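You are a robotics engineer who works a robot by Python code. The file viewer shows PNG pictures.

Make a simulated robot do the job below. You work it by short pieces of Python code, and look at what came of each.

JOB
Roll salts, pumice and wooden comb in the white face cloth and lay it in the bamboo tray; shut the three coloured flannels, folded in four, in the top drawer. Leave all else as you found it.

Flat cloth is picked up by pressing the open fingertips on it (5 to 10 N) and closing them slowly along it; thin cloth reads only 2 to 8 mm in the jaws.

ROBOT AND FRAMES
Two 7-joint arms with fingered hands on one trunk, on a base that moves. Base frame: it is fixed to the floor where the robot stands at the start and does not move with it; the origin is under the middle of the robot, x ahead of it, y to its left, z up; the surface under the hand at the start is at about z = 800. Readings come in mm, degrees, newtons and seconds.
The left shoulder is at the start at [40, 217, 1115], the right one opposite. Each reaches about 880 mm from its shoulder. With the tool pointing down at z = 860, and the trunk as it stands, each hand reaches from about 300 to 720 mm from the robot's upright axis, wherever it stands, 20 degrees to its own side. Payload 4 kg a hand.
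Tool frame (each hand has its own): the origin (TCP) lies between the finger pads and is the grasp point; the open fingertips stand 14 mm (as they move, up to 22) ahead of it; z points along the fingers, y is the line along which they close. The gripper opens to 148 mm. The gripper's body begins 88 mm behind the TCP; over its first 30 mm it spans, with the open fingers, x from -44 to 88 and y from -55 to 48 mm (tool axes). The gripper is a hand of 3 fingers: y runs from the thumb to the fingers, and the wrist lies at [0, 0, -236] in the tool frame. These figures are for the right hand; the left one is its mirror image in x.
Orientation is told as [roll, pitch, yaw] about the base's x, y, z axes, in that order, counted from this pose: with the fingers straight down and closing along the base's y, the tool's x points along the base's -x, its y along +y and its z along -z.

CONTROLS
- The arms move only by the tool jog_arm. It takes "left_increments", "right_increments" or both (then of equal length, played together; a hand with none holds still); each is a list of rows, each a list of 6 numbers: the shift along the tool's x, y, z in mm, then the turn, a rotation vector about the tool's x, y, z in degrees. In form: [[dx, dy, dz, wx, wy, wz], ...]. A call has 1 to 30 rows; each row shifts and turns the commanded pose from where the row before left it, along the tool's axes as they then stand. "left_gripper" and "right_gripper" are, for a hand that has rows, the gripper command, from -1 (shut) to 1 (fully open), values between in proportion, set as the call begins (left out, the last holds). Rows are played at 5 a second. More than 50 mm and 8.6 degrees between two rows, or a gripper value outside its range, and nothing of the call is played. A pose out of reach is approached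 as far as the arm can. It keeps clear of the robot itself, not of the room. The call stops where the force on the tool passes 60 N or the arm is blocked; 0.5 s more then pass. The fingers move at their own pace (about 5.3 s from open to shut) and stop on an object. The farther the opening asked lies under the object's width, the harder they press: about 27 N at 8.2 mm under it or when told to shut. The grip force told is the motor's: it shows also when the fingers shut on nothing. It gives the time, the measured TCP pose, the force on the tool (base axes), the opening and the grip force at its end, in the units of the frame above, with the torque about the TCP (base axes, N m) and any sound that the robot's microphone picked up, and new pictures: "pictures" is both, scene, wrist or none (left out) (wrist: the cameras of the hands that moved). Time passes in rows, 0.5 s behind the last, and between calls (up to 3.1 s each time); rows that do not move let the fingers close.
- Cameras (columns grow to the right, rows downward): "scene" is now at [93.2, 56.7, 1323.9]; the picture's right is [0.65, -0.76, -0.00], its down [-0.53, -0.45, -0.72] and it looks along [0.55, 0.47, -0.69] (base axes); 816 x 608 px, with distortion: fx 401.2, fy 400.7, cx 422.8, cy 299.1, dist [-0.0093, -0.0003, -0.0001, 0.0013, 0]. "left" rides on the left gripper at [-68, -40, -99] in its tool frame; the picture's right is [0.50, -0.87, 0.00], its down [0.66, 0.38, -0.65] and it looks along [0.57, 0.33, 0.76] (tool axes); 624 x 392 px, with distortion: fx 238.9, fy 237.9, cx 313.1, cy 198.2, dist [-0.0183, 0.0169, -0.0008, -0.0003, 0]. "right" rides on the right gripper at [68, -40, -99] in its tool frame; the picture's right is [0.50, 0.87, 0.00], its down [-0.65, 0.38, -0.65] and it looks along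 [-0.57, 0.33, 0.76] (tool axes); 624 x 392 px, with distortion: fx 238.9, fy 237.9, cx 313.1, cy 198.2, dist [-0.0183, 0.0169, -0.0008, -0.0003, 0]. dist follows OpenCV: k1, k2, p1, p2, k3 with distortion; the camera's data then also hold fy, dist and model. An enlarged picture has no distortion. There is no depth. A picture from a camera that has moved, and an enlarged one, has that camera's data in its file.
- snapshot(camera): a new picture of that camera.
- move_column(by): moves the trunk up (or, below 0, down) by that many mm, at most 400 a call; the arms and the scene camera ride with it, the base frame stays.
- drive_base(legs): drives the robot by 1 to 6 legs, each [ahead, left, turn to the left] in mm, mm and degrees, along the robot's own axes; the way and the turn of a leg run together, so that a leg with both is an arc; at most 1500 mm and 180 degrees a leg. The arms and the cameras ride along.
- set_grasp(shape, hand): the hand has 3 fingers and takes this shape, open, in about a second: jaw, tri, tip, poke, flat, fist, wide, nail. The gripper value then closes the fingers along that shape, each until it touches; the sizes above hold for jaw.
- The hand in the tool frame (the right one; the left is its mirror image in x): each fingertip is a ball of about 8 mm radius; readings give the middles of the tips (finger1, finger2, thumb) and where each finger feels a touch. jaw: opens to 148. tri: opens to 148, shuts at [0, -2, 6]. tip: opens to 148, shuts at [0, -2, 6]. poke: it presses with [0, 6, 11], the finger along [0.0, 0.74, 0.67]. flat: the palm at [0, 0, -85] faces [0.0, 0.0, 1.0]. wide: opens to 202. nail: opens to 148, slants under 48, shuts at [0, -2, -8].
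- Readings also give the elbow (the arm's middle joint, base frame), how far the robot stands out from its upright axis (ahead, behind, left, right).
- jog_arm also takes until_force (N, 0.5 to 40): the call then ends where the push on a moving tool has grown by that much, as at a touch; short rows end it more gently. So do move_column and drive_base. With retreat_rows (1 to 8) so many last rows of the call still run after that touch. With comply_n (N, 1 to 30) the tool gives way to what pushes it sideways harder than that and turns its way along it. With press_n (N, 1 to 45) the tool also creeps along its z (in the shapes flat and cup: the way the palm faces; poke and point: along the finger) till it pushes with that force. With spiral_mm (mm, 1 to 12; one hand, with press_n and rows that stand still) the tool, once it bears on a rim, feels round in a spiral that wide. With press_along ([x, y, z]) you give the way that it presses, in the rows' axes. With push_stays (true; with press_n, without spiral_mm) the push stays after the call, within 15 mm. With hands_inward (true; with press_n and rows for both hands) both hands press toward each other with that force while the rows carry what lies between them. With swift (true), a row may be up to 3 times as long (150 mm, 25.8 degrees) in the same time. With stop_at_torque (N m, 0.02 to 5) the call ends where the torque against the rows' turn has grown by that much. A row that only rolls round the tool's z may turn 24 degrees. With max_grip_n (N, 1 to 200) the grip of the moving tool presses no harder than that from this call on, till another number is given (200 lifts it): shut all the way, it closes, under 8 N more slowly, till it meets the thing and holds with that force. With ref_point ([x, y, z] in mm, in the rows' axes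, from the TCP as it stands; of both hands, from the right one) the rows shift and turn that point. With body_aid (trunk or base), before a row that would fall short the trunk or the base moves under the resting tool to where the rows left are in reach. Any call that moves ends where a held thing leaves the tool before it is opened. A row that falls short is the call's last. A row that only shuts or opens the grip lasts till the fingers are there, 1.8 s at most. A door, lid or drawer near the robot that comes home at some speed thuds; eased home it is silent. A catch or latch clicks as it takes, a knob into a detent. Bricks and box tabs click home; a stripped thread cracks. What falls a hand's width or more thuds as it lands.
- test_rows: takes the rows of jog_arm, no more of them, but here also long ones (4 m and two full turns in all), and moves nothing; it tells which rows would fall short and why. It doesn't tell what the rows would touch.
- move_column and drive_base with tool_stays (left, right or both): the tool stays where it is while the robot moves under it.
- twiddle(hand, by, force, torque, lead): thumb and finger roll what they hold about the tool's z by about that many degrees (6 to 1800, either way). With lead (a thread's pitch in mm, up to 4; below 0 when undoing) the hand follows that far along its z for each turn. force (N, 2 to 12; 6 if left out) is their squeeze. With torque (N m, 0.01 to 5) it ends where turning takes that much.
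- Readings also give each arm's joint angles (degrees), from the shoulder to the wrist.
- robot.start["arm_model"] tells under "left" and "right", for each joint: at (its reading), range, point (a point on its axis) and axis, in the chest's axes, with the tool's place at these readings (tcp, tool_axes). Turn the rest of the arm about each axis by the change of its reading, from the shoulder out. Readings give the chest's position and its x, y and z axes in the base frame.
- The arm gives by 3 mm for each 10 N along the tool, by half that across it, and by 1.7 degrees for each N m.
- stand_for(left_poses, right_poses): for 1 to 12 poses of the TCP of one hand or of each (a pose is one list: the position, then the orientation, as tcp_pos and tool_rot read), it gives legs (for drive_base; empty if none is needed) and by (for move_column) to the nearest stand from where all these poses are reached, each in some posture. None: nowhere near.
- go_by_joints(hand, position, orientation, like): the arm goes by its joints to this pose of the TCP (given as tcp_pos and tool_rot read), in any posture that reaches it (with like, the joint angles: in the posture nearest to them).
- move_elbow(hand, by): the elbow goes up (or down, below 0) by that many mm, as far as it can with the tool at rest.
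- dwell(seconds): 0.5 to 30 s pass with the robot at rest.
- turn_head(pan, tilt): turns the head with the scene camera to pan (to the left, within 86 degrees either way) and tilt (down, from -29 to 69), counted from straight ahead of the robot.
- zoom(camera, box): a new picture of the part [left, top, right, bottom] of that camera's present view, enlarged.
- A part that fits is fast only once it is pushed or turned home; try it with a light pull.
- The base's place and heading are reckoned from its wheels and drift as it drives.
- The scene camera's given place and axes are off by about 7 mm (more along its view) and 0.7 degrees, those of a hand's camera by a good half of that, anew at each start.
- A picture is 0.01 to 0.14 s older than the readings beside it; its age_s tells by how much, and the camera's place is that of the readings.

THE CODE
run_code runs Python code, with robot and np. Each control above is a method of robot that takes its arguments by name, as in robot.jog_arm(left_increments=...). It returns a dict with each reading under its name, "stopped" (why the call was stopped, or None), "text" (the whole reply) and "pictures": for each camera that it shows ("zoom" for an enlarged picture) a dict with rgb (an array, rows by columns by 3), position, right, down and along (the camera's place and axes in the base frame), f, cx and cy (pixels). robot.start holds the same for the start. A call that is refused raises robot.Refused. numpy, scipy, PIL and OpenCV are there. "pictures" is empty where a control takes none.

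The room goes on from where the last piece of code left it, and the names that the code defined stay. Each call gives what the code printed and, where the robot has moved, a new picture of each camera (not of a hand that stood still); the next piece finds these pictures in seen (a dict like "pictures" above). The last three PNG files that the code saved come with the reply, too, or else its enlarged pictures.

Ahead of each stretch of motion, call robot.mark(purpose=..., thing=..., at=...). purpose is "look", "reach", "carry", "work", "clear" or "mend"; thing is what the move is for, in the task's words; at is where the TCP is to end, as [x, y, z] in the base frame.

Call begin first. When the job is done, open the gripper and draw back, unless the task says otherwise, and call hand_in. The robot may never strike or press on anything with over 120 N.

Request:
begin()

```text
The code runs in /workdir/runs/start0.
clock: 0.0
left_tcp_pos: [522.6, 140.9, 975.6]
left_tool_rot: [0.0, 0.1, 0.1]
left_contact_force: [0.0, 0.0, 0.0]
left_ft_torque: [0.0, 0.0, 0.0]
left_gripper_width: 147.8
left_finger_force: 0.1
left_shape: jaw
left_fingertips: [[-70.9, 41.4, 6.1], [71.0, 40.6, 5.6], [0.3, -82.2, 6.2]]
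left_joint angles: [104.4, 30.0, -94.2, 92.2, -114.6, 113.0, -64.9]
left_elbow: [362.0, 373.0, 1195.0]
right_tcp_pos: [473.3, -273.3, 983.5]
right_tool_rot: [0.1, 0.1, -0.1]
right_contact_force: [0.0, 0.0, 0.0]
right_ft_torque: [0.0, 0.0, 0.0]
right_gripper_width: 147.8
right_finger_force: 0.0
right_shape: jaw
right_fingertips: [[71.0, 42.1, 5.4], [-71.5, 40.8, 5.6], [-0.1, -81.4, 5.9]]
right_joint angles: [97.3, 50.4, -80.2, 105.0, -128.5, 130.0, 99.0]
right_elbow: [293.0, -479.0, 1153.0]
trunk travel left (down, up): [-285.0, 220.0]
robot x, y, heading: [-1.1, 3.7, -0.0]
stands out: [620.0, 280.0, 440.0, 550.0]
chest position: [5.3, -0.7, 1114.3]
chest axes: [[1.0, 0.0, -0.0047], [0.0, 1.0, 0.0006], [0.0047, -0.0006, 1.0]]
head pan, tilt: [40.7, 43.7]
at 0 s; pictures: scene, right, left
```

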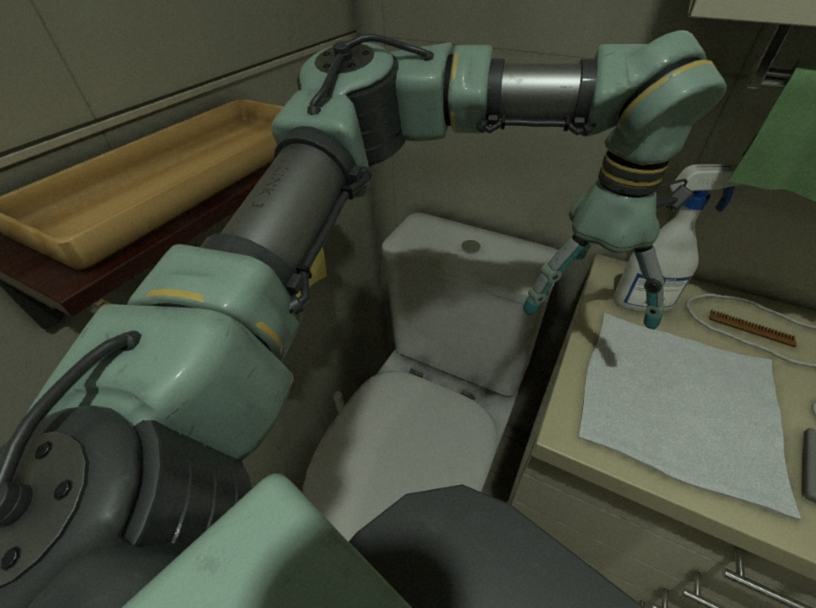

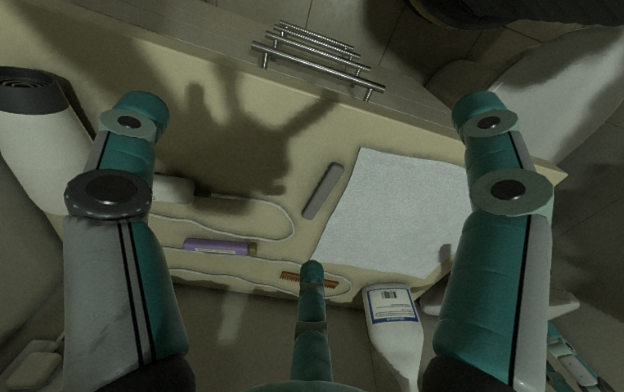

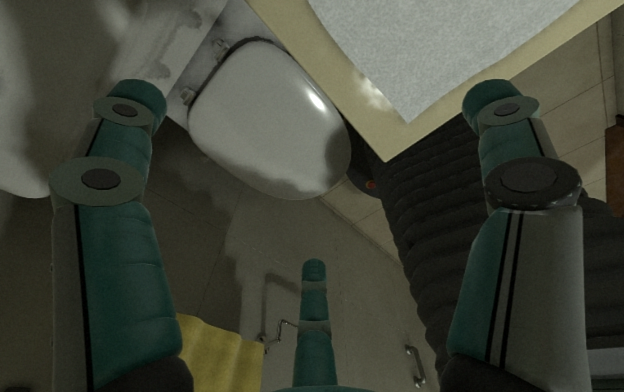

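```python
import numpy as np, cv2
from PIL import Image
print(robot.start.keys())
print(robot.start['arm_model'])
for k,v in robot.start['pictures'].items():
    print(k,{a:b for a,b in v.items() if a!='rgb'})
P={}
P['s0']=robot.start['pictures']['scene']
P['r0']=robot.start['pictures']['right']
P['l0']=robot.start['pictures']['left']
robot.mark(purpose="look",thing="counter, flannels and drawer",at=[473,-273,983])
r=robot.turn_head(pan=-15,tilt=40)
P['s1']=r['pictures']['scene']
print(r['text'])
```

```text
dict_keys(['stopped', 'text', 'clock', 'left_tcp_pos', 'left_tool_rot', 'left_contact_force', 'left_ft_torque', 'left_gripper_width', 'left_finger_force', 'left_shape', 'left_fingertips', 'left_joint angles', 'left_elbow', 'right_tcp_pos', 'right_tool_rot', 'right_contact_force', 'right_ft_torque', 'right_gripper_width', 'right_finger_force', 'right_shape', 'right_fingertips', 'right_joint angles', 'right_elbow', 'trunk travel left (down, up)', 'robot x, y, heading', 'stands out', 'chest position', 'chest axes', 'head pan, tilt', 'pictures', 'arm_model'])
{'left': {'at': [104.41, 29.96, -94.17, 92.23, -114.65, 112.99, -64.91], 'range': [[-66.0, 170.0], [-23.0, 147.0], [-147.0, 147.0], [2.0, 144.0], [-164.0, 164.0], [-164.0, 164.0], [-172.0, 172.0]], 'point': [[34.7, 147.1, 0.9], [34.7, 217.2, 0.9], [126.6, 271.9, 24.9], [355.9, 373.7, 82.6], [423.2, 309.2, 93.5], [511.4, 142.4, 102.5], [511.9, 142.4, 47.5]], 'axis': [[0.0, -1.0, 0.0006], [-0.2534, 0.0006, 0.9674], [-0.8381, -0.4995, -0.2192], [0.2176, 0.0625, -0.974], [-0.4673, 0.8828, -0.0477], [0.3621, 0.7854, 0.502], [-0.0081, 0.0014, 1.0]], 'slides': [False, False, False, False, False, False, False], 'tcp': [513.3, 142.1, -133.1], 'tool_axes': [[-1.0, -0.0013, -0.0081], [-0.0013, 1.0, -0.0014], [0.0081, -0.0014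, -1.0]]}, 'right': {'at': [97.3, 50.44, -80.21, 104.99, -128.48, 130.05, 98.98], 'range': [[-66.0, 170.0], [-23.0, 147.0], [-147.0, 147.0], [2.0, 144.0], [-164.0, 164.0], [-164.0, 164.0], [-172.0, 172.0]], 'point': [[34.7, -145.8, 1.1], [34.7, -215.9, 1.1], [103.9, -300.4, 10.4], [287.3, -478.6, 40.0], [359.5, -424.5, 65.6], [462.0, -272.3, 110.5], [462.5, -272.2, 55.5]], 'axis': [[0.0, -1.0, 0.0006], [0.1317, -0.0006, -0.9913], [0.6313, -0.7709, 0.0843], [-0.2598, -0.1078, 0.9596], [0.5426, 0.8058, 0.2374], [-0.1301, 0.8558, -0.5006], [0.0082, 0.0007, -1.0]], 'slides': [False, False, False, False, False, False, False], 'tcp': [463.9, -272.1, -125.2], 'tool_axes': [[-1.0, 0.0011, -0.0082], [0.0011, 1.0, 0.0007], [0.0082, 0.0007, -1.0]]}}
scene {'position': array([  93.2,   56.7, 1323.9]), 'right': array([ 0.6516, -0.7586, -0.0035]), 'down': array([-0.5275, -0.4497, -0.7208]), 'along': array([ 0.5452,  0.4715, -0.6932]), 'f': 401.2, 'cx': 422.8, 'cy': 299.1, 'fy': 400.7, 'dist': array([-0.0093, -0.0003, -0.0001,  0.0013,  0.    ]), 'model': 'radial', 'age_s': 0.1}
right {'position': array([ 405.4, -313.3, 1082.9]), 'right': array([-0.4994,  0.8664,  0.002 ]), 'down': array([0.655 , 0.3761, 0.6554]), 'along': array([ 0.5671,  0.3286, -0.7553]), 'f': 238.9, 'cx': 313.1, 'cy': 198.2, 'fy': 237.9, 'dist': array([-0.0183,  0.0169, -0.0008, -0.0003,  0.    ]), 'model': 'radial', 'age_s': 0.094}
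left {'position': array([ 591.1,  101.8, 1074.5]), 'right': array([-0.4987, -0.8668, -0.0009]), 'down': array([-0.6563,  0.3769,  0.6536]), 'along': array([-0.5663,  0.3265, -0.7568]), 'f': 238.9, 'cx': 313.1, 'cy': 198.2, 'fy': 237.9, 'dist': array([-0.0183,  0.0169, -0.0008, -0.0003,  0.    ]), 'model': 'radial', 'age_s': 0.096}
clock: 1.6
left_tcp_pos: [522.5, 140.4, 975.4]
left_tool_rot: [0.0, 0.1, 0.1]
left_contact_force: [0.1, -0.1, 0.0]
left_ft_torque: [0.01, 0.01, 0.0]
left_gripper_width: 147.8
left_finger_force: 0.0
left_shape: jaw
left_fingertips: [[-70.9, 41.4, 6.1], [71.0, 40.6, 5.6], [0.3, -82.2, 6.2]]
left_joint angles: [104.4, 29.9, -94.2, 92.2, -114.6, 113.0, -64.9]
left_elbow: [362.0, 372.0, 1195.0]
right_tcp_pos: [473.1, -273.8, 983.6]
right_tool_rot: [0.1, 0.1, -0.1]
right_contact_force: [0.3, -0.2, 0.0]
right_ft_torque: [0.03, 0.04, 0.0]
right_gripper_width: 147.8
right_finger_force: 0.1
right_shape: jaw
right_fingertips: [[71.0, 42.1, 5.4], [-71.5, 40.8, 5.6], [-0.1, -81.4, 5.9]]
right_joint angles: [97.3, 50.5, -80.2, 104.9, -128.4, 130.1, 98.9]
right_elbow: [292.0, -480.0, 1153.0]
trunk travel left (down, up): [-285.0, 220.0]
robot x, y, heading: [-1.1, 3.7, -0.0]
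stands out: [620.0, 280.0, 440.0, 550.0]
chest position: [5.3, -0.7, 1114.3]
chest axes: [[1.0, 0.0, -0.0048], [0.0, 1.0, 0.0006], [0.0048, -0.0006, 1.0]]
head pan, tilt: [-15.1, 40.0]
at 2 s; pictures: scene
```

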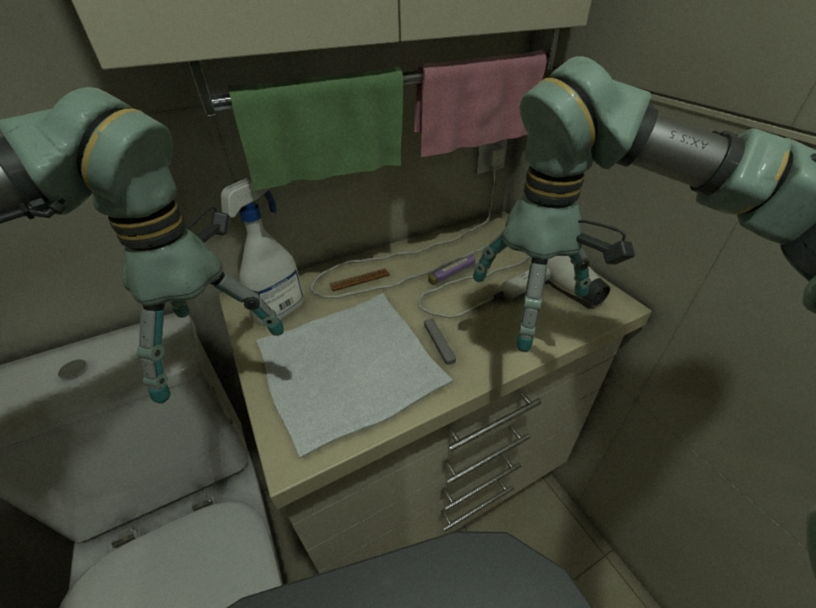

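```python
def zoom(cam,box,name=None):
    r=robot.zoom(camera=cam,box=box)
    p=r['pictures']['zoom']
    if name:
        P[name]=p
        Image.fromarray(p['rgb']).save(name+'.png')
    return p
p=zoom('scene',[230,200,530,424],'z1')
print({a:b for a,b in p.items() if a!='rgb'},p['rgb'].shape)
p=zoom('scene',[190,0,600,260],'z2')
p=zoom('scene',[400,190,660,384],'z3')
```

```text
{'position': array([ 114.5,  -24.6, 1329.5]), 'right': array([-2.602e-01, -9.656e-01,  6.000e-04]), 'down': array([-0.6243,  0.1677, -0.763 ]), 'along': array([ 0.7366, -0.1989, -0.6464]), 'f': 1078.7, 'cx': 524.3, 'cy': 267.7, 'age_s': 0.091} (606, 816, 3)
at 2 s; pictures: z1.png, z2.png, z3.png
```

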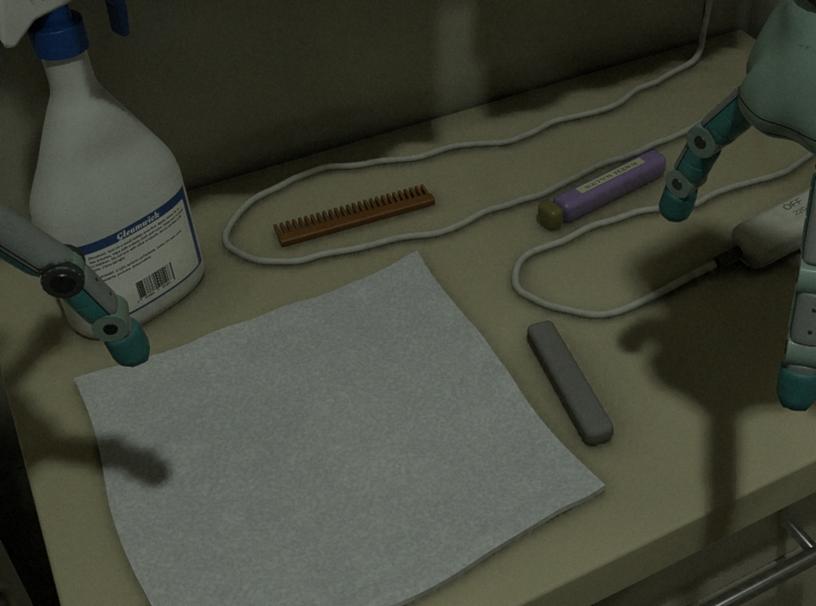

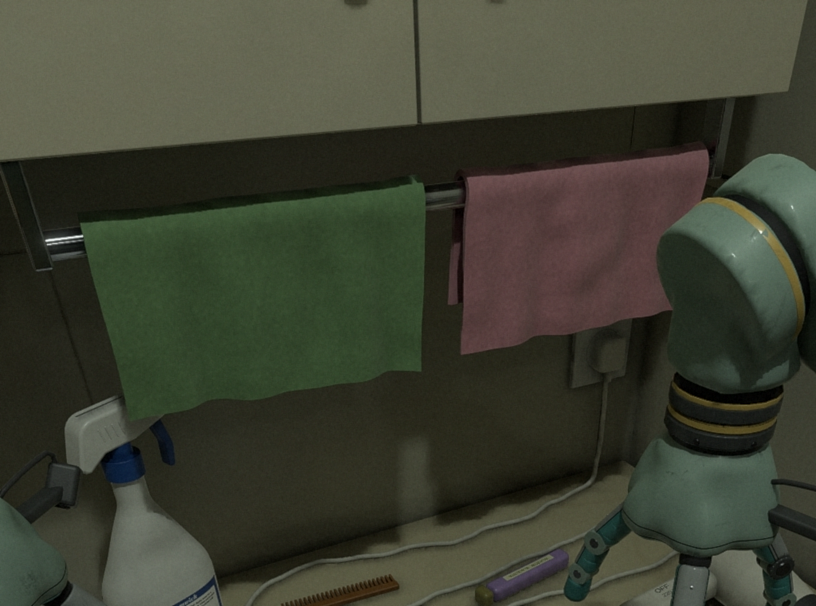

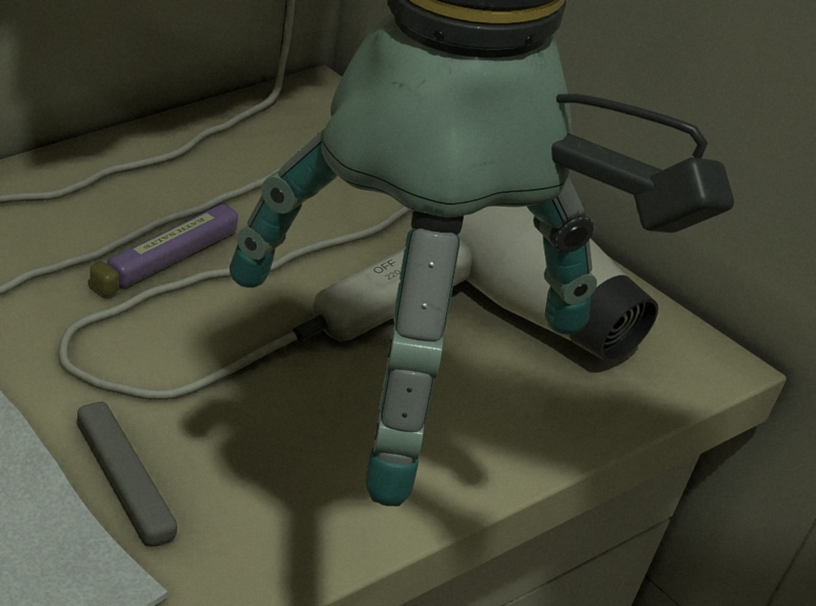

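```python
robot.mark(purpose="look",thing="bamboo tray and yellow flannel",at=[522,140,975])
r=robot.turn_head(pan=84,tilt=35)
P['s2']=r['pictures']['scene']
print({a:b for a,b in P['s2'].items() if a!='rgb'})
print({a:b for a,b in P['s1'].items() if a!='rgb'})
```

```text
{'position': array([  36.3,   93.4, 1338. ]), 'right': array([ 0.9944, -0.1054, -0.0047]), 'down': array([-0.0644, -0.5704, -0.8189]), 'along': array([ 0.0836,  0.8146, -0.574 ]), 'f': 401.2, 'cx': 422.8, 'cy': 299.1, 'fy': 400.7, 'dist': array([-0.0093, -0.0003, -0.0001,  0.0013,  0.    ]), 'model': 'radial', 'age_s': 0.084}
{'position': array([ 114.5,  -24.6, 1329.5]), 'right': array([-2.602e-01, -9.656e-01,  6.000e-04]), 'down': array([-0.6243,  0.1677, -0.763 ]), 'along': array([ 0.7366, -0.1989, -0.6464]), 'f': 401.2, 'cx': 422.8, 'cy': 299.1, 'fy': 400.7, 'dist': array([-0.0093, -0.0003, -0.0001,  0.0013,  0.    ]), 'model': 'radial', 'age_s': 0.091}
at 4 s; pictures: scene
```

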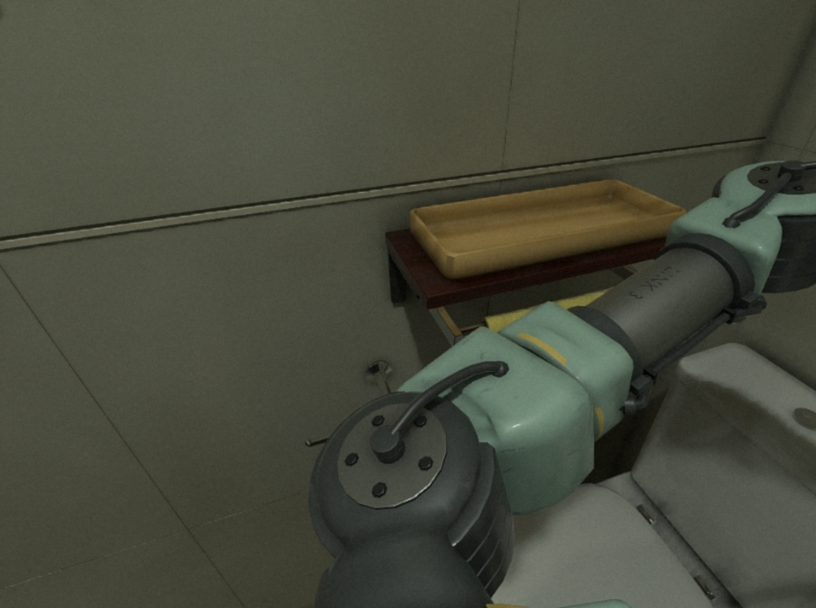

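```python
def ray(p,u,v):
    f=p['f'];fy=p.get('fy',f)
    if 'dist' in p:
        K=np.array([[f,0,p['cx']],[0,fy,p['cy']],[0,0,1]])
        x,y=cv2.undistortPoints(np.array([[[u,v]]],float),K,np.array(p['dist'],float))[0,0]
    else:
        x=(u-p['cx'])/f;y=(v-p['cy'])/fy
    d=np.array(p['right'])*x+np.array(p['down'])*y+np.array(p['along'])
    return np.array(p['position'],float),d/np.linalg.norm(d)
def onz(p,u,v,z):
    o,d=ray(p,u,v);return o+d*(z-o[2])/d[2]
def onplane(p,u,v,n,c):
    o,d=ray(p,u,v);n=np.array(n,float);return o+d*(c-n@o)/(n@d)
def tri(*obs):
    A=np.zeros((3,3));b=np.zeros(3);R=[]
    for p,u,v in obs:
        o,d=ray(p,u,v);M=np.eye(3)-np.outer(d,d);A+=M;b+=M@o;R.append((o,M))
    X=np.linalg.solve(A,b)
    return X.round(1),[round(float(np.linalg.norm(M@(X-o))),1) for o,M in R]
def proj(p,X):
    X=np.atleast_2d(np.array(X,float))-np.array(p['position'])
    c=np.stack([X@np.array(p['right']),X@np.array(p['down']),X@np.array(p['along'])],1)
    f=p['f'];fy=p.get('fy',f)
    K=np.array([[f,0,p['cx']],[0,fy,p['cy']],[0,0,1]])
    uv,_=cv2.projectPoints(c,np.zeros(3),np.zeros(3),K,np.array(p.get('dist',np.zeros(5)),float))
    return uv[:,0]
np.set_printoptions(suppress=True,precision=1,linewidth=150)
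s0,s1,s2,r0,l0=[P[k] for k in ['s0','s1','s2','r0','l0']]
print('cloth near right',tri((s0,799,517),(s1,451,380),(r0,361,148)))
print('cloth near left',tri((s0,580,436),(s1,300,456),(l0,408,123)))
print('cloth far right',tri((s0,772,360),(s1,383,295)))
print('cloth far left',tri((s0,604,314),(s1,257,341)))
print('counter near left',tri((s0,535,443),(s1,272,497),(l0,386,162),(r0,568,174)))
for n,uv in dict(cnl=(272,497),cnr=(651,311),cfr=(507,214),cfl=(218,290),clnl=(300,456),clnr=(451,380),clfr=(383,295),clfl=(257,341)).items():
    print(n,onz(s1,*uv,800))
def crop(p,box,scale=3,name='c.png',gain=1.5):
    im=p['rgb'][box[1]:box[3],box[0]:box[2]]
    im=cv2.resize(im,None,fx=scale,fy=scale,interpolation=cv2.INTER_CUBIC)
    im=np.clip(im.astype(float)*gain,0,255).astype(np.uint8)
    Image.fromarray(im).save(name)
zoom('scene',[360,150,720,420],'z4')
zoom('left',[130,250,370,392],'z5')
zoom('right',[160,120,400,320],'z6')
```

```text
cloth near right (array([ 509.3, -179.1,  799.4]), [1.8, 2.1, 0.3])
cloth near left (array([434.2,  65.8, 803.8]), [2.5, 2.1, 2.9])
cloth far right (array([ 742.7, -108.6,  812.6]), [4.0, 4.0])
cloth far left (array([692.5, 138.2, 793.4]), [2.3, 2.3])
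counter near left (array([390.9, 106.8, 797.1]), [3.9, 3.6, 3.7, 4.1])
cnl [385.7 104.2 800. ]
cnr [ 565.7 -613.3  800. ]
cfr [1005.3 -502.6  800. ]
cfl [858.5 221.4 800. ]
clnl [434.2  67.1 800. ]
clnr [ 506.3 -178.6  800. ]
clfr [ 751.9 -111.5  800. ]
clfl [682.1 135.  800. ]
at 4 s; pictures: z4.png, z5.png, z6.png
```

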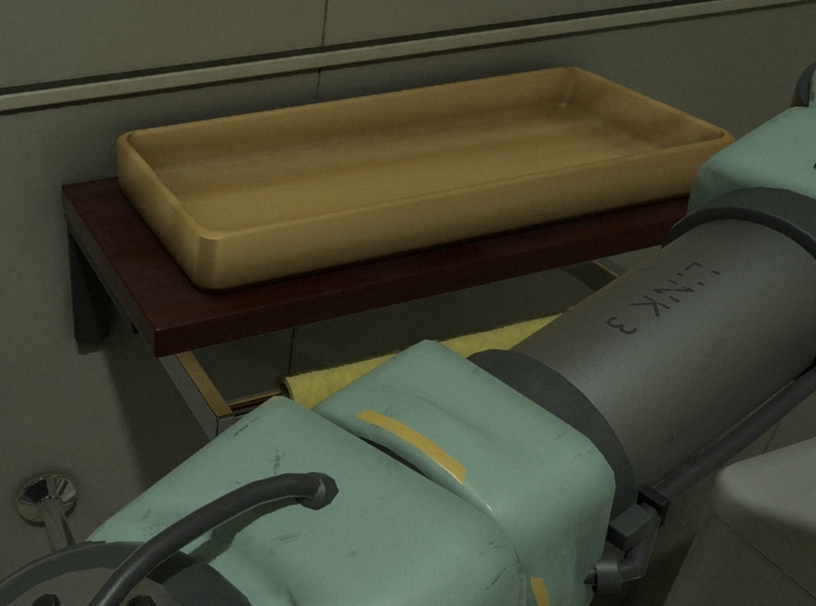

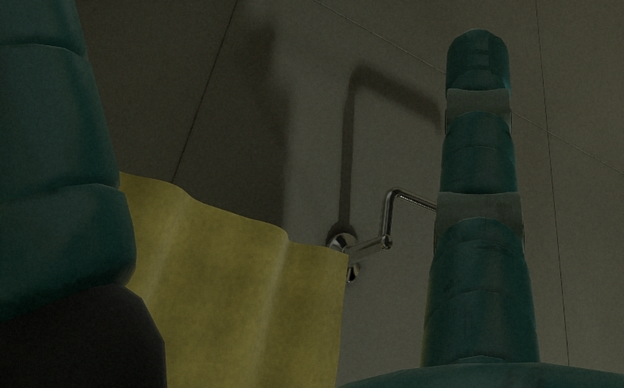

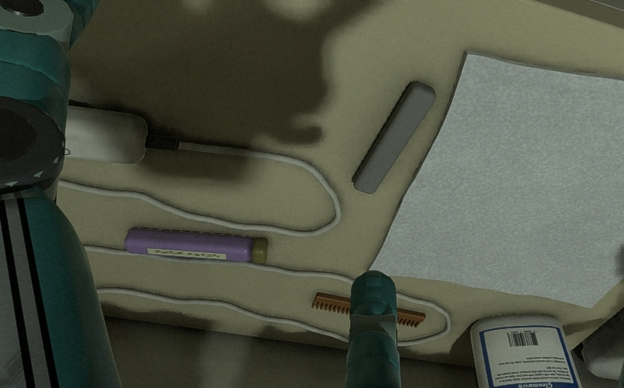

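```python
TH=np.radians(14.08)
U=np.array([np.cos(TH),np.sin(TH),0]);V=np.array([-np.sin(TH),np.cos(TH),0]);Z=np.array([0,0,1.])
RM=np.stack([U,V,Z],1)
def room(X): return np.array(X,float)@RM
def base(X): return np.array(X,float)@RM.T
def ortho(p,z,ur=(380,880),vr=(-760,40),s=1.5,name=None,gain=1.6,grid=50):
    us=np.arange(ur[1],ur[0],-1/s);vs=np.arange(vr[1],vr[0],-1/s)
    VV,UU=np.meshgrid(vs,us)
    X=base(np.stack([UU.ravel(),VV.ravel(),np.full(UU.size,z)],1))
    Xc=X-np.array(p['position'])
    x=Xc@np.array(p['right']);y=Xc@np.array(p['down']);w=Xc@np.array(p['along'])
    w2=np.where(w>1,w,1);x=x/w2;y=y/w2
    d=np.array(p.get('dist',np.zeros(5)));r2=x*x+y*y
    k=1+d[0]*r2+d[1]*r2*r2
    xd=x*k+2*d[2]*x*y+d[3]*(r2+2*x*x);yd=y*k+d[2]*(r2+2*y*y)+2*d[3]*x*y
    mx=(xd*p['f']+p['cx']);my=(yd*p.get('fy',p['f'])+p['cy'])
    mx[(w<=1)|(r2>4)]=-10
    im=cv2.remap(p['rgb'],mx.reshape(UU.shape).astype(np.float32),my.reshape(UU.shape).astype(np.float32),cv2.INTER_CUBIC)
    im=np.clip(im.astype(float)*gain,0,255).astype(np.uint8)
    if grid:
        ov=im.copy()
        for u in range(int(np.ceil(ur[0]/grid))*grid,int(ur[1])+1,grid):
            yy=int(round((ur[1]-u)*s));cv2.line(ov,(0,yy),(im.shape[1],yy),(0,255,255),1)
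        for v in range(int(np.ceil(vr[0]/grid))*grid,int(vr[1])+1,grid):
            xx=int(round((vr[1]-v)*s));cv2.line(ov,(xx,0),(xx,im.shape[0]),(0,255,255),1)
        im=cv2.addWeighted(ov,0.3,im,0.7,0)
        for u in range(int(np.ceil(ur[0]/grid))*grid,int(ur[1])+1,grid):
            yy=int(round((ur[1]-u)*s));cv2.putText(im,str(u),(2,yy-2),0,0.4,(255,255,0),1)
        for v in range(int(np.ceil(vr[0]/grid))*grid,int(vr[1])+1,grid):
            xx=int(round((vr[1]-v)*s));cv2.putText(im,str(v),(xx+2,12),0,0.4,(255,255,0),1)
    if name: Image.fromarray(im).save(name)
    return im
ortho(s1,800,name='o1.png');ortho(r0,800,name='o2.png');ortho(s0,800,name='o3.png')
def T(n,*o):
    X,e=tri(*o);print(n,room(X),e)
T('green bl',(s0,731,181),(s1,253,190))
T('green tl',(s0,796,69),(s1,230,92))
T('cab bl',(s0,691,16),(s1,102,68))
T('bracket',(s0,763,84),(s1,208,114))
T('tray near-left top',(s0,68,243),(s2,452,256))
T('tray far right top',(s0,238,99),(s2,613,180))
T('shelf front left top',(s0,58,303),(s2,427,298))
T('spray top',(s0,683,168),(s1,222,190))
T('flush',(s0,471,246),(s1,72,369))
T('handle L',(s0,725,575),(s1,449,448),(r0,385,89))
T('handle R',(s1,541,401),(r0,251,44))
T('tank fl',(s0,382,245),(s2,680,366))
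```

```text
green bl [ 666.5  -99.  1091.2] [1.1, 1.1]
green tl [ 697.4 -107.5 1206.6] [1.0, 1.0]
cab bl [ 661.6    9.2 1249.6] [0.9, 0.9]
bracket [ 625.3  -72.1 1204.3] [2.3, 2.3]
tray near-left top [ 217.6  430.2 1125.2] [1.7, 1.7]
tray far right top [ 539.5  552.4 1133. ] [0.9, 0.9]
shelf front left top [ 176.4  396.6 1102.7] [0.8, 0.8]
spray top [ 810.2  -64.1 1039.4] [0.2, 0.2]
flush [779.5 256.1 803.4] [1.9, 1.9]
handle L [ 394.1 -264.7  696. ] [0.8, 0.5, 0.7]
handle R [ 393.3 -470.2  689.5] [0.2, 0.2]
tank fl [671.1 413.  825.3] [2.7, 2.7]
at 4 s; pictures: o1.png, o2.png, o3.png
```

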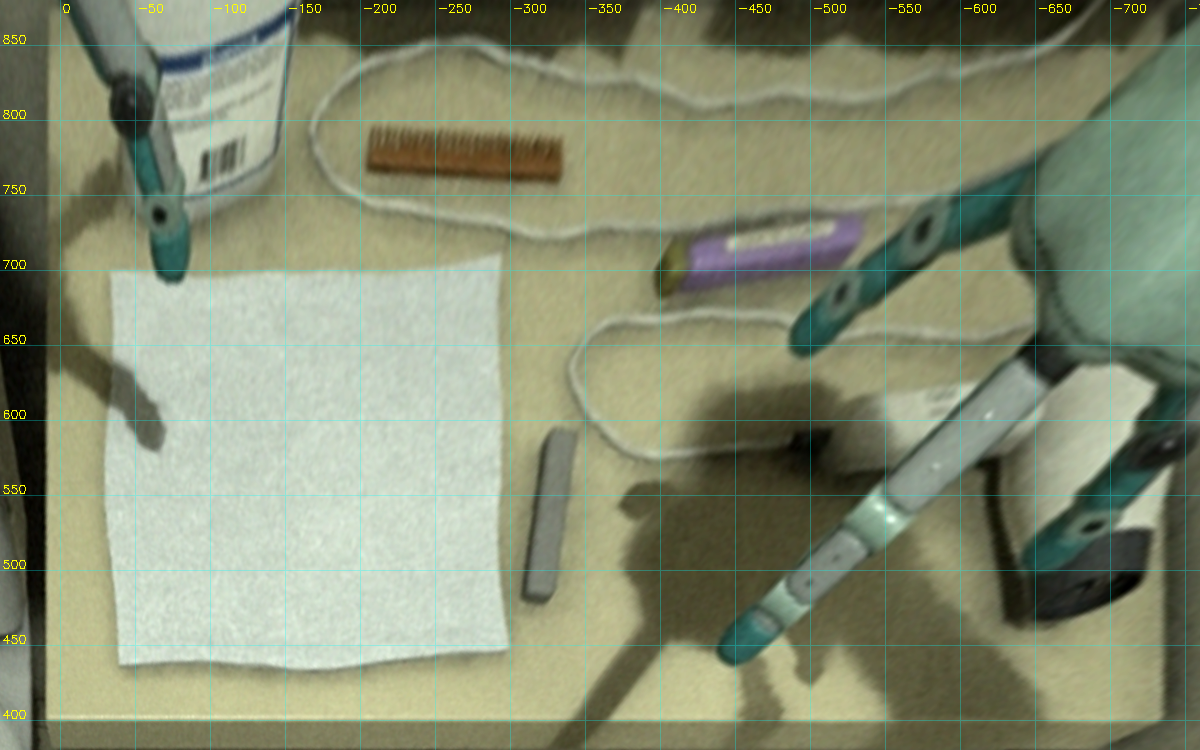

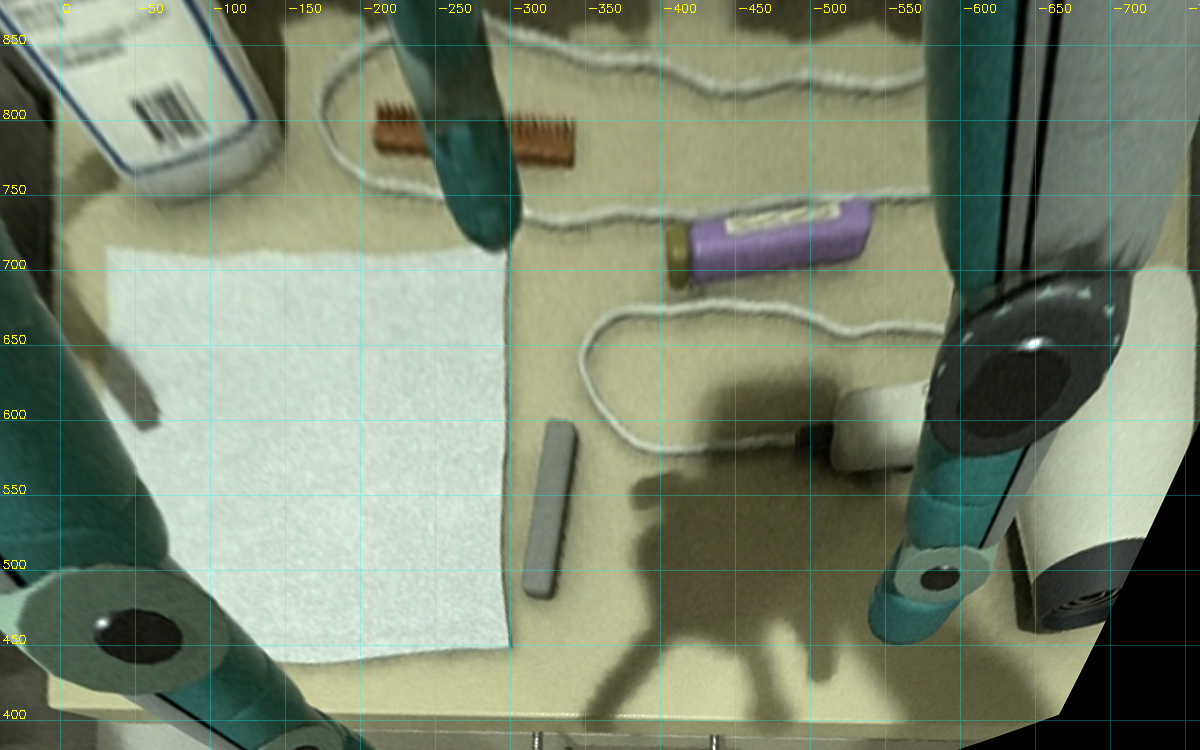

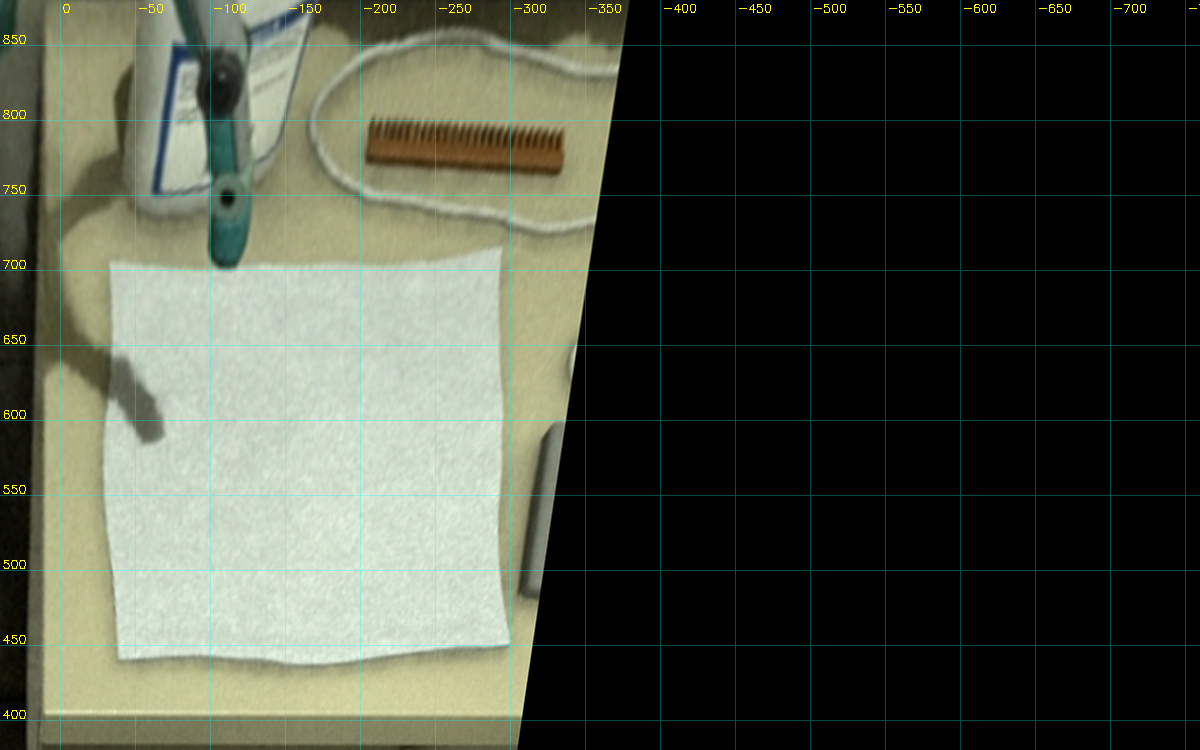

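```python
robot.mark(purpose="look",thing="salts, pumice and comb",at=[473,-273,983])
r=robot.turn_head(pan=0,tilt=42)
P['s3']=s3=r['pictures']['scene']
def zb(cam,X,w=140,name='z',p=None,gain=1.7):
    p=p or robot.snapshot(camera=cam)['pictures'][cam]
    u,v=proj(p,X)[0]
    H,W=p['rgb'].shape[:2]
    h=w*H/W
    l=int(np.clip(u-w/2,0,W-w));t=int(np.clip(v-h/2,0,H-h))
    q=robot.zoom(camera=cam,box=[l,t,int(l+w),int(t+h)])['pictures']['zoom']
    P[name]=q
    Image.fromarray(np.clip(q['rgb']*float(gain),0,255).astype(np.uint8)).save(name+'.png')
    return q
zb('scene',base([780,-270,800]),120,'zc')
zb('scene',base([710,-470,810]),120,'zs')
zb('scene',base([540,-325,805]),120,'zp')
```

```text
at 6 s; pictures: scene, zc.png, zs.png, zp.png
```

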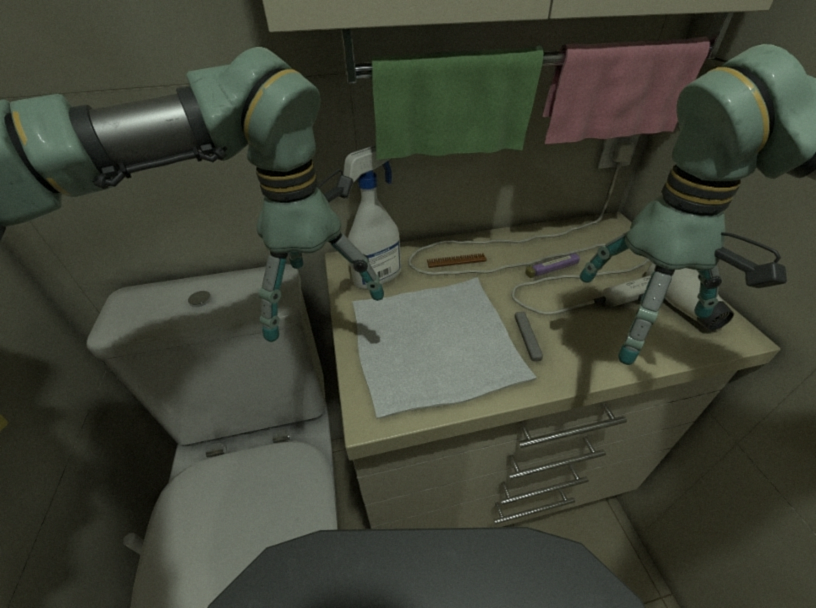

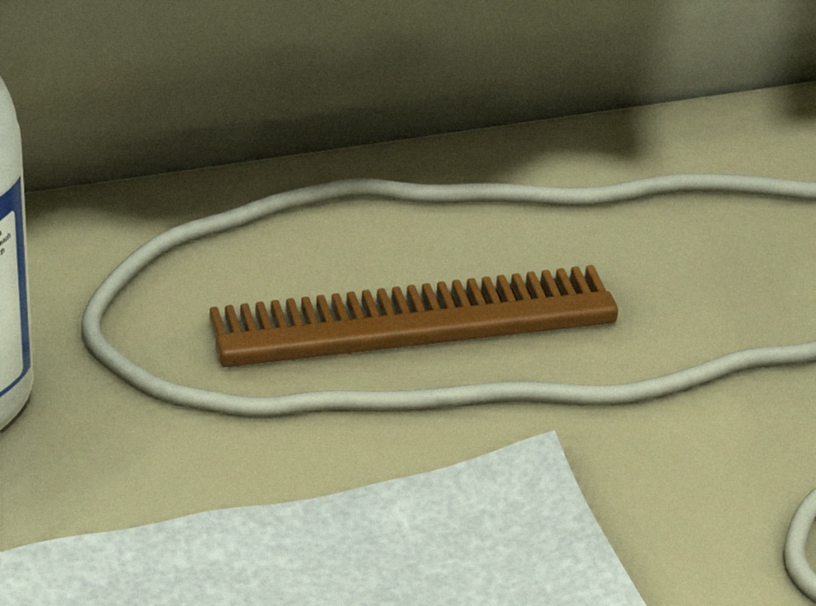

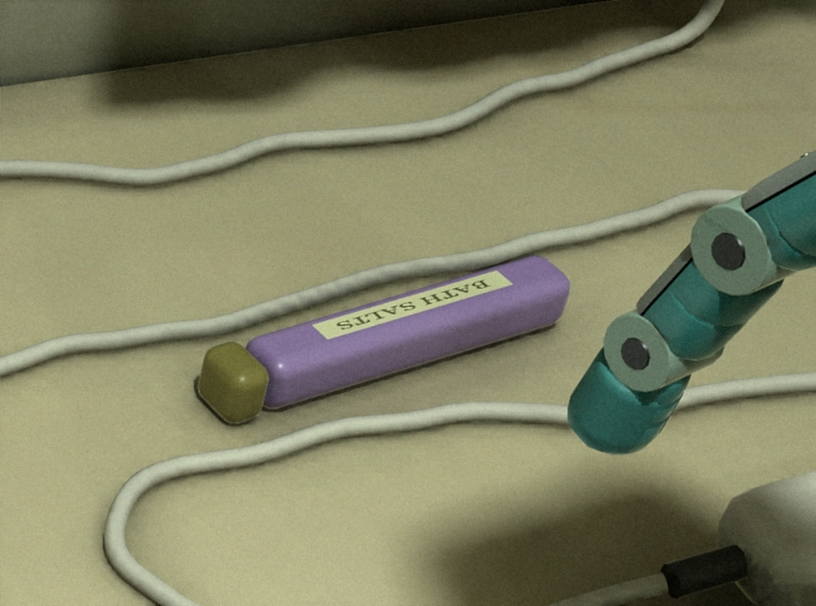

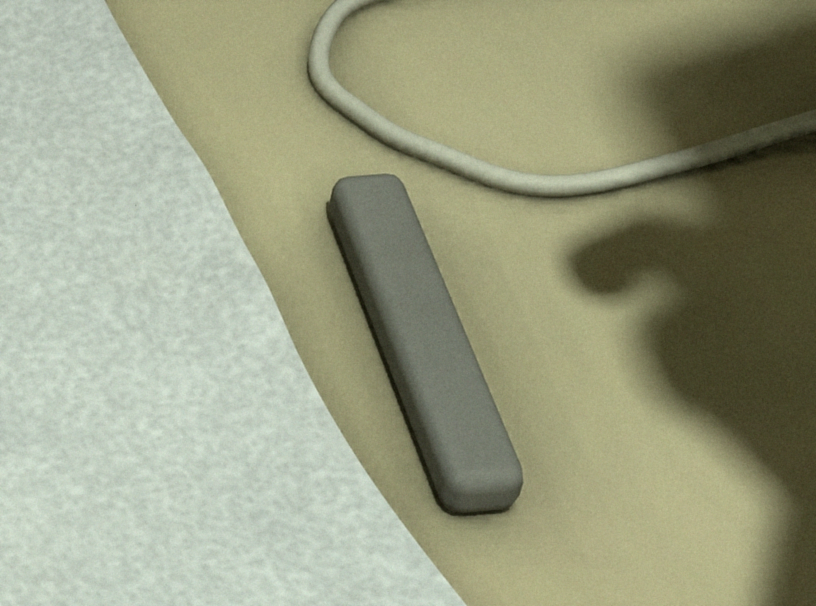

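```python
def zbox(cam,box,name,gain=1.7):
    q=robot.zoom(camera=cam,box=box)['pictures']['zoom']
    P[name]=q
    Image.fromarray(np.clip(q['rgb']*float(gain),0,255).astype(np.uint8)).save(name+'.png')
    return q
def view(p,box,name,scale=4,gain=1.7,step=10):
    im=p['rgb'][box[1]:box[3],box[0]:box[2]]
    im=cv2.resize(im,None,fx=scale,fy=scale,interpolation=cv2.INTER_CUBIC)
    im=np.clip(im.astype(float)*gain,0,255).astype(np.uint8)
    for x in range((box[0]//step+1)*step,box[2],step):
        xx=int((x-box[0]+0.5)*scale);cv2.line(im,(xx,0),(xx,6),(255,255,0),1)
        if x%(2*step)==0: cv2.putText(im,str(x),(xx-10,18),0,0.35,(255,255,0),1)
    for y in range((box[1]//step+1)*step,box[3],step):
        yy=int((y-box[1]+0.5)*scale);cv2.line(im,(0,yy),(6,yy),(255,255,0),1)
        if y%(2*step)==0: cv2.putText(im,str(y),(8,yy+4),0,0.35,(255,255,0),1)
    Image.fromarray(im).save(name+'.png')
zbox('scene',[250,0,570,238],'za')
zbox('scene',[510,0,810,224],'zb')
view(s0,[656,0,816,220],'v0',scale=4)
```

```text
at 6 s; pictures: za.png, zb.png, v0.png
```

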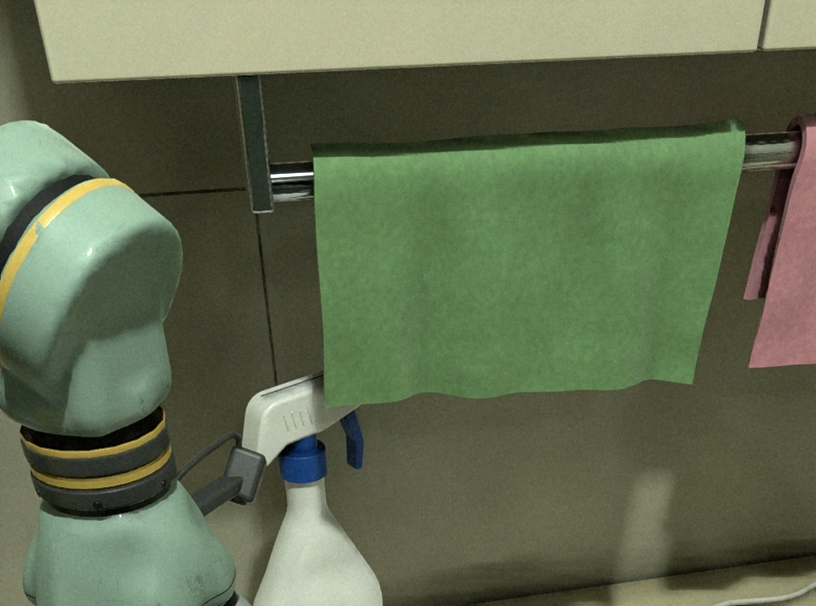

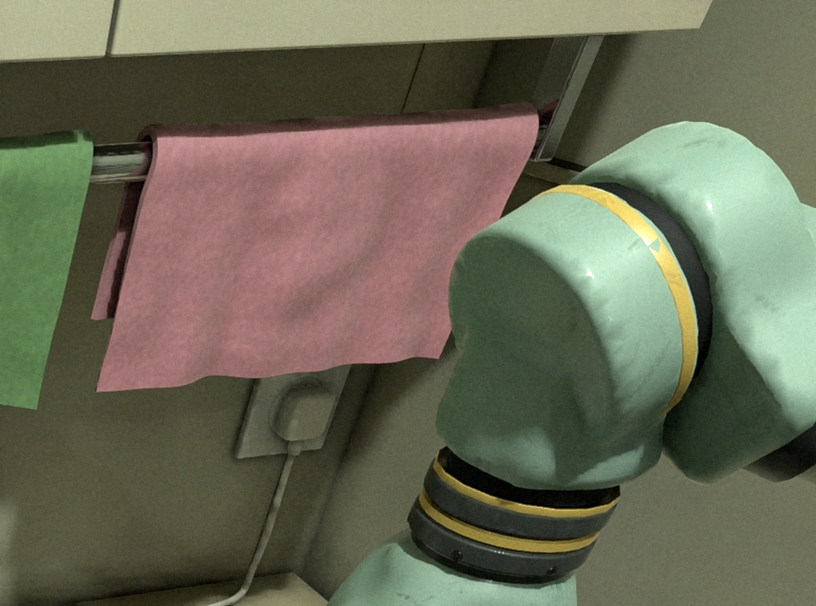

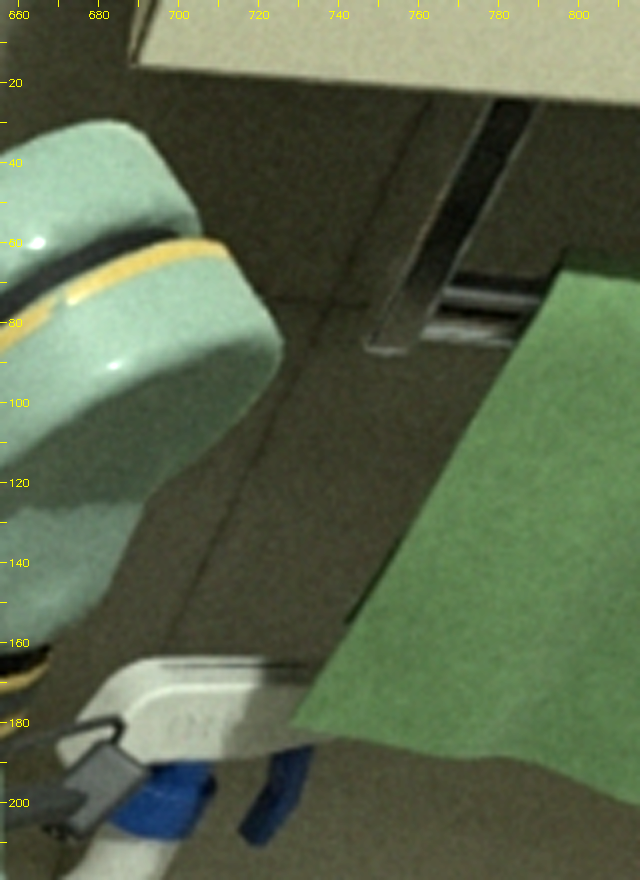

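```python
za,zb_,z2=P['za'],P['zb'],P['z2']
T('green bl',(s0,728,181),(za,326,408),(z2,128,420))
T('green tl',(s0,795.5,66.5),(za,313,157),(z2,82,222))
T('cab bl',(s0,689.5,15.8),(za,52,82),(s1,102,68))
T('bracket',(s0,757,87),(za,273,212),(z2,52,269))
T('green br',(za,692,384),(z2,421,372))
T('pink bl',(za,749,367),(z2,461,354))
for Uv in (700,720,740,760):
    print(Uv)
    for n,(p,u,v) in dict(gbl=(za,326,408),gtl=(za,313,157),gbr=(za,692,384),gtr=(za,746,132),pbl=(zb_,97,391),pbr=(zb_,438,358),ptl=(zb_,158,138),ptr=(zb_,539,115),cabl=(za,52,82),cabm=(za,762,49),cabr=(zb_,699,28)).items():
        print('  ',n,room(onplane(p,u,v,U,Uv)),end='')
    print()
print('back edge',room(onz(P['zc'],30,192,800)),room(onz(P['zc'],800,83,800)),room(onz(P['zs'],5,85,800)),room(onz(zb_,294,573,800)))
```

```text
green bl [ 684.4 -100.6 1082.6] [1.7, 1.2, 1.0]
green tl [ 708.9 -108.7 1205.5] [2.1, 0.8, 1.4]
cab bl [ 670.9   10.2 1248. ] [1.3, 0.8, 0.6]
bracket [ 699.2  -83.2 1183.6] [2.8, 1.2, 1.8]
green br [ 671.2 -326.7 1078. ] [0.9, 0.9]
pink bl [ 685.8 -372.  1079.2] [0.5, 0.5]
700
   gbl [ 700.  -103.6 1075. ]   gtl [ 700.  -107.2 1206.5]   gbr [ 700.  -341.8 1066.2]   gtr [ 700.  -348.9 1206.6]   pbl [ 700.  -380.5 1073.5]   pbr [ 700.  -624.8 1072.2]   ptl [ 700.  -386.  1207.1]   ptr [ 700.  -625.7 1207.7]   cabl [ 700.    12.1 1243.1]   cabm [ 700.  -349.7 1244.5]   cabr [ 700.  -710.2 1245.7]
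720
   gbl [ 720.  -106.1 1066.4]   gtl [ 720.  -109.9 1202.4]   gbr [ 720.  -352.4 1057.4]   gtr [ 720.  -359.8 1202.5]   pbl [ 720.  -392.5 1064.9]   pbr [ 720.  -645.1 1063.6]   ptl [ 720.  -398.2 1203. ]   ptr [ 720.  -646.  1203.7]   cabl [ 720.    13.5 1240.2]   cabm [ 720.  -360.7 1241.7]   cabr [ 720.  -733.4 1243. ]
740
   gbl [ 740.  -108.7 1057.9]   gtl [ 740.  -112.6 1198.3]   gbr [ 740.  -363.1 1048.5]   gtr [ 740.  -370.7 1198.5]   pbl [ 740.  -404.5 1056.3]   pbr [ 740.  -665.4 1054.9]   ptl [ 740.  -410.3 1198.9]   ptr [ 740.  -666.3 1199.6]   cabl [ 740.    14.9 1237.4]   cabm [ 740.  -371.6 1238.9]   cabr [ 740.  -756.6 1240.3]
760
   gbl [ 760.  -111.2 1049.3]   gtl [ 760.  -115.2 1194.3]   gbr [ 760.  -373.7 1039.7]   gtr [ 760.  -381.5 1194.4]   pbl [ 760.  -416.4 1047.7]   pbr [ 760.  -685.7 1046.3]   ptl [ 760.  -422.5 1194.9]   ptr [ 760.  -686.6 1195.6]   cabl [ 760.    16.3 1234.6]   cabm [ 760.  -382.5 1236.2]   cabr [ 760.  -779.8 1237.5]
back edge [ 875.  -165.1  800. ] [ 875.5 -446.4  800. ] [ 876.  -402.6  800. ] [ 873.9 -736.1  800. ]
at 6 s; pictures: none, as the robot has not moved
```

```python
print('right wall/floor',room(onz(s1,548,476,0)),room(onz(s1,640,598,0)),room(onz(s3,622,497,0)),room(onz(s3,677,598,0)))
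a=ortho(l0,420,ur=(-400,900),vr=(-500,700),s=0.6,grid=100,gain=2.2)
b=ortho(s3,420,ur=(-400,900),vr=(-500,700),s=0.6,grid=100,gain=2.2)
Image.fromarray(np.hstack([a,b])).save('o1.png')
zbox('right',[330,0,624,185],'zr',gain=2.5)
zbox('left',[300,60,624,392],'zl',gain=2.5)
print(robot.test_rows(right_increments=[[0,0,50,0,0,-90]])['text'])
```

```text
right wall/floor [ 461.9 -735.2    0. ] [  79.7 -717.9    0. ] [ 460.9 -768.7    0. ] [ 190.2 -755.8    0. ]
every row is in reach
right fingertips at the last pose, as now bent (base frame): [[431.0, -344.0, 929.0], [431.0, -202.0, 929.0], [554.0, -273.0, 929.0]]
at 6 s; pictures: scene, o1.png, zr.png, zl.png
```

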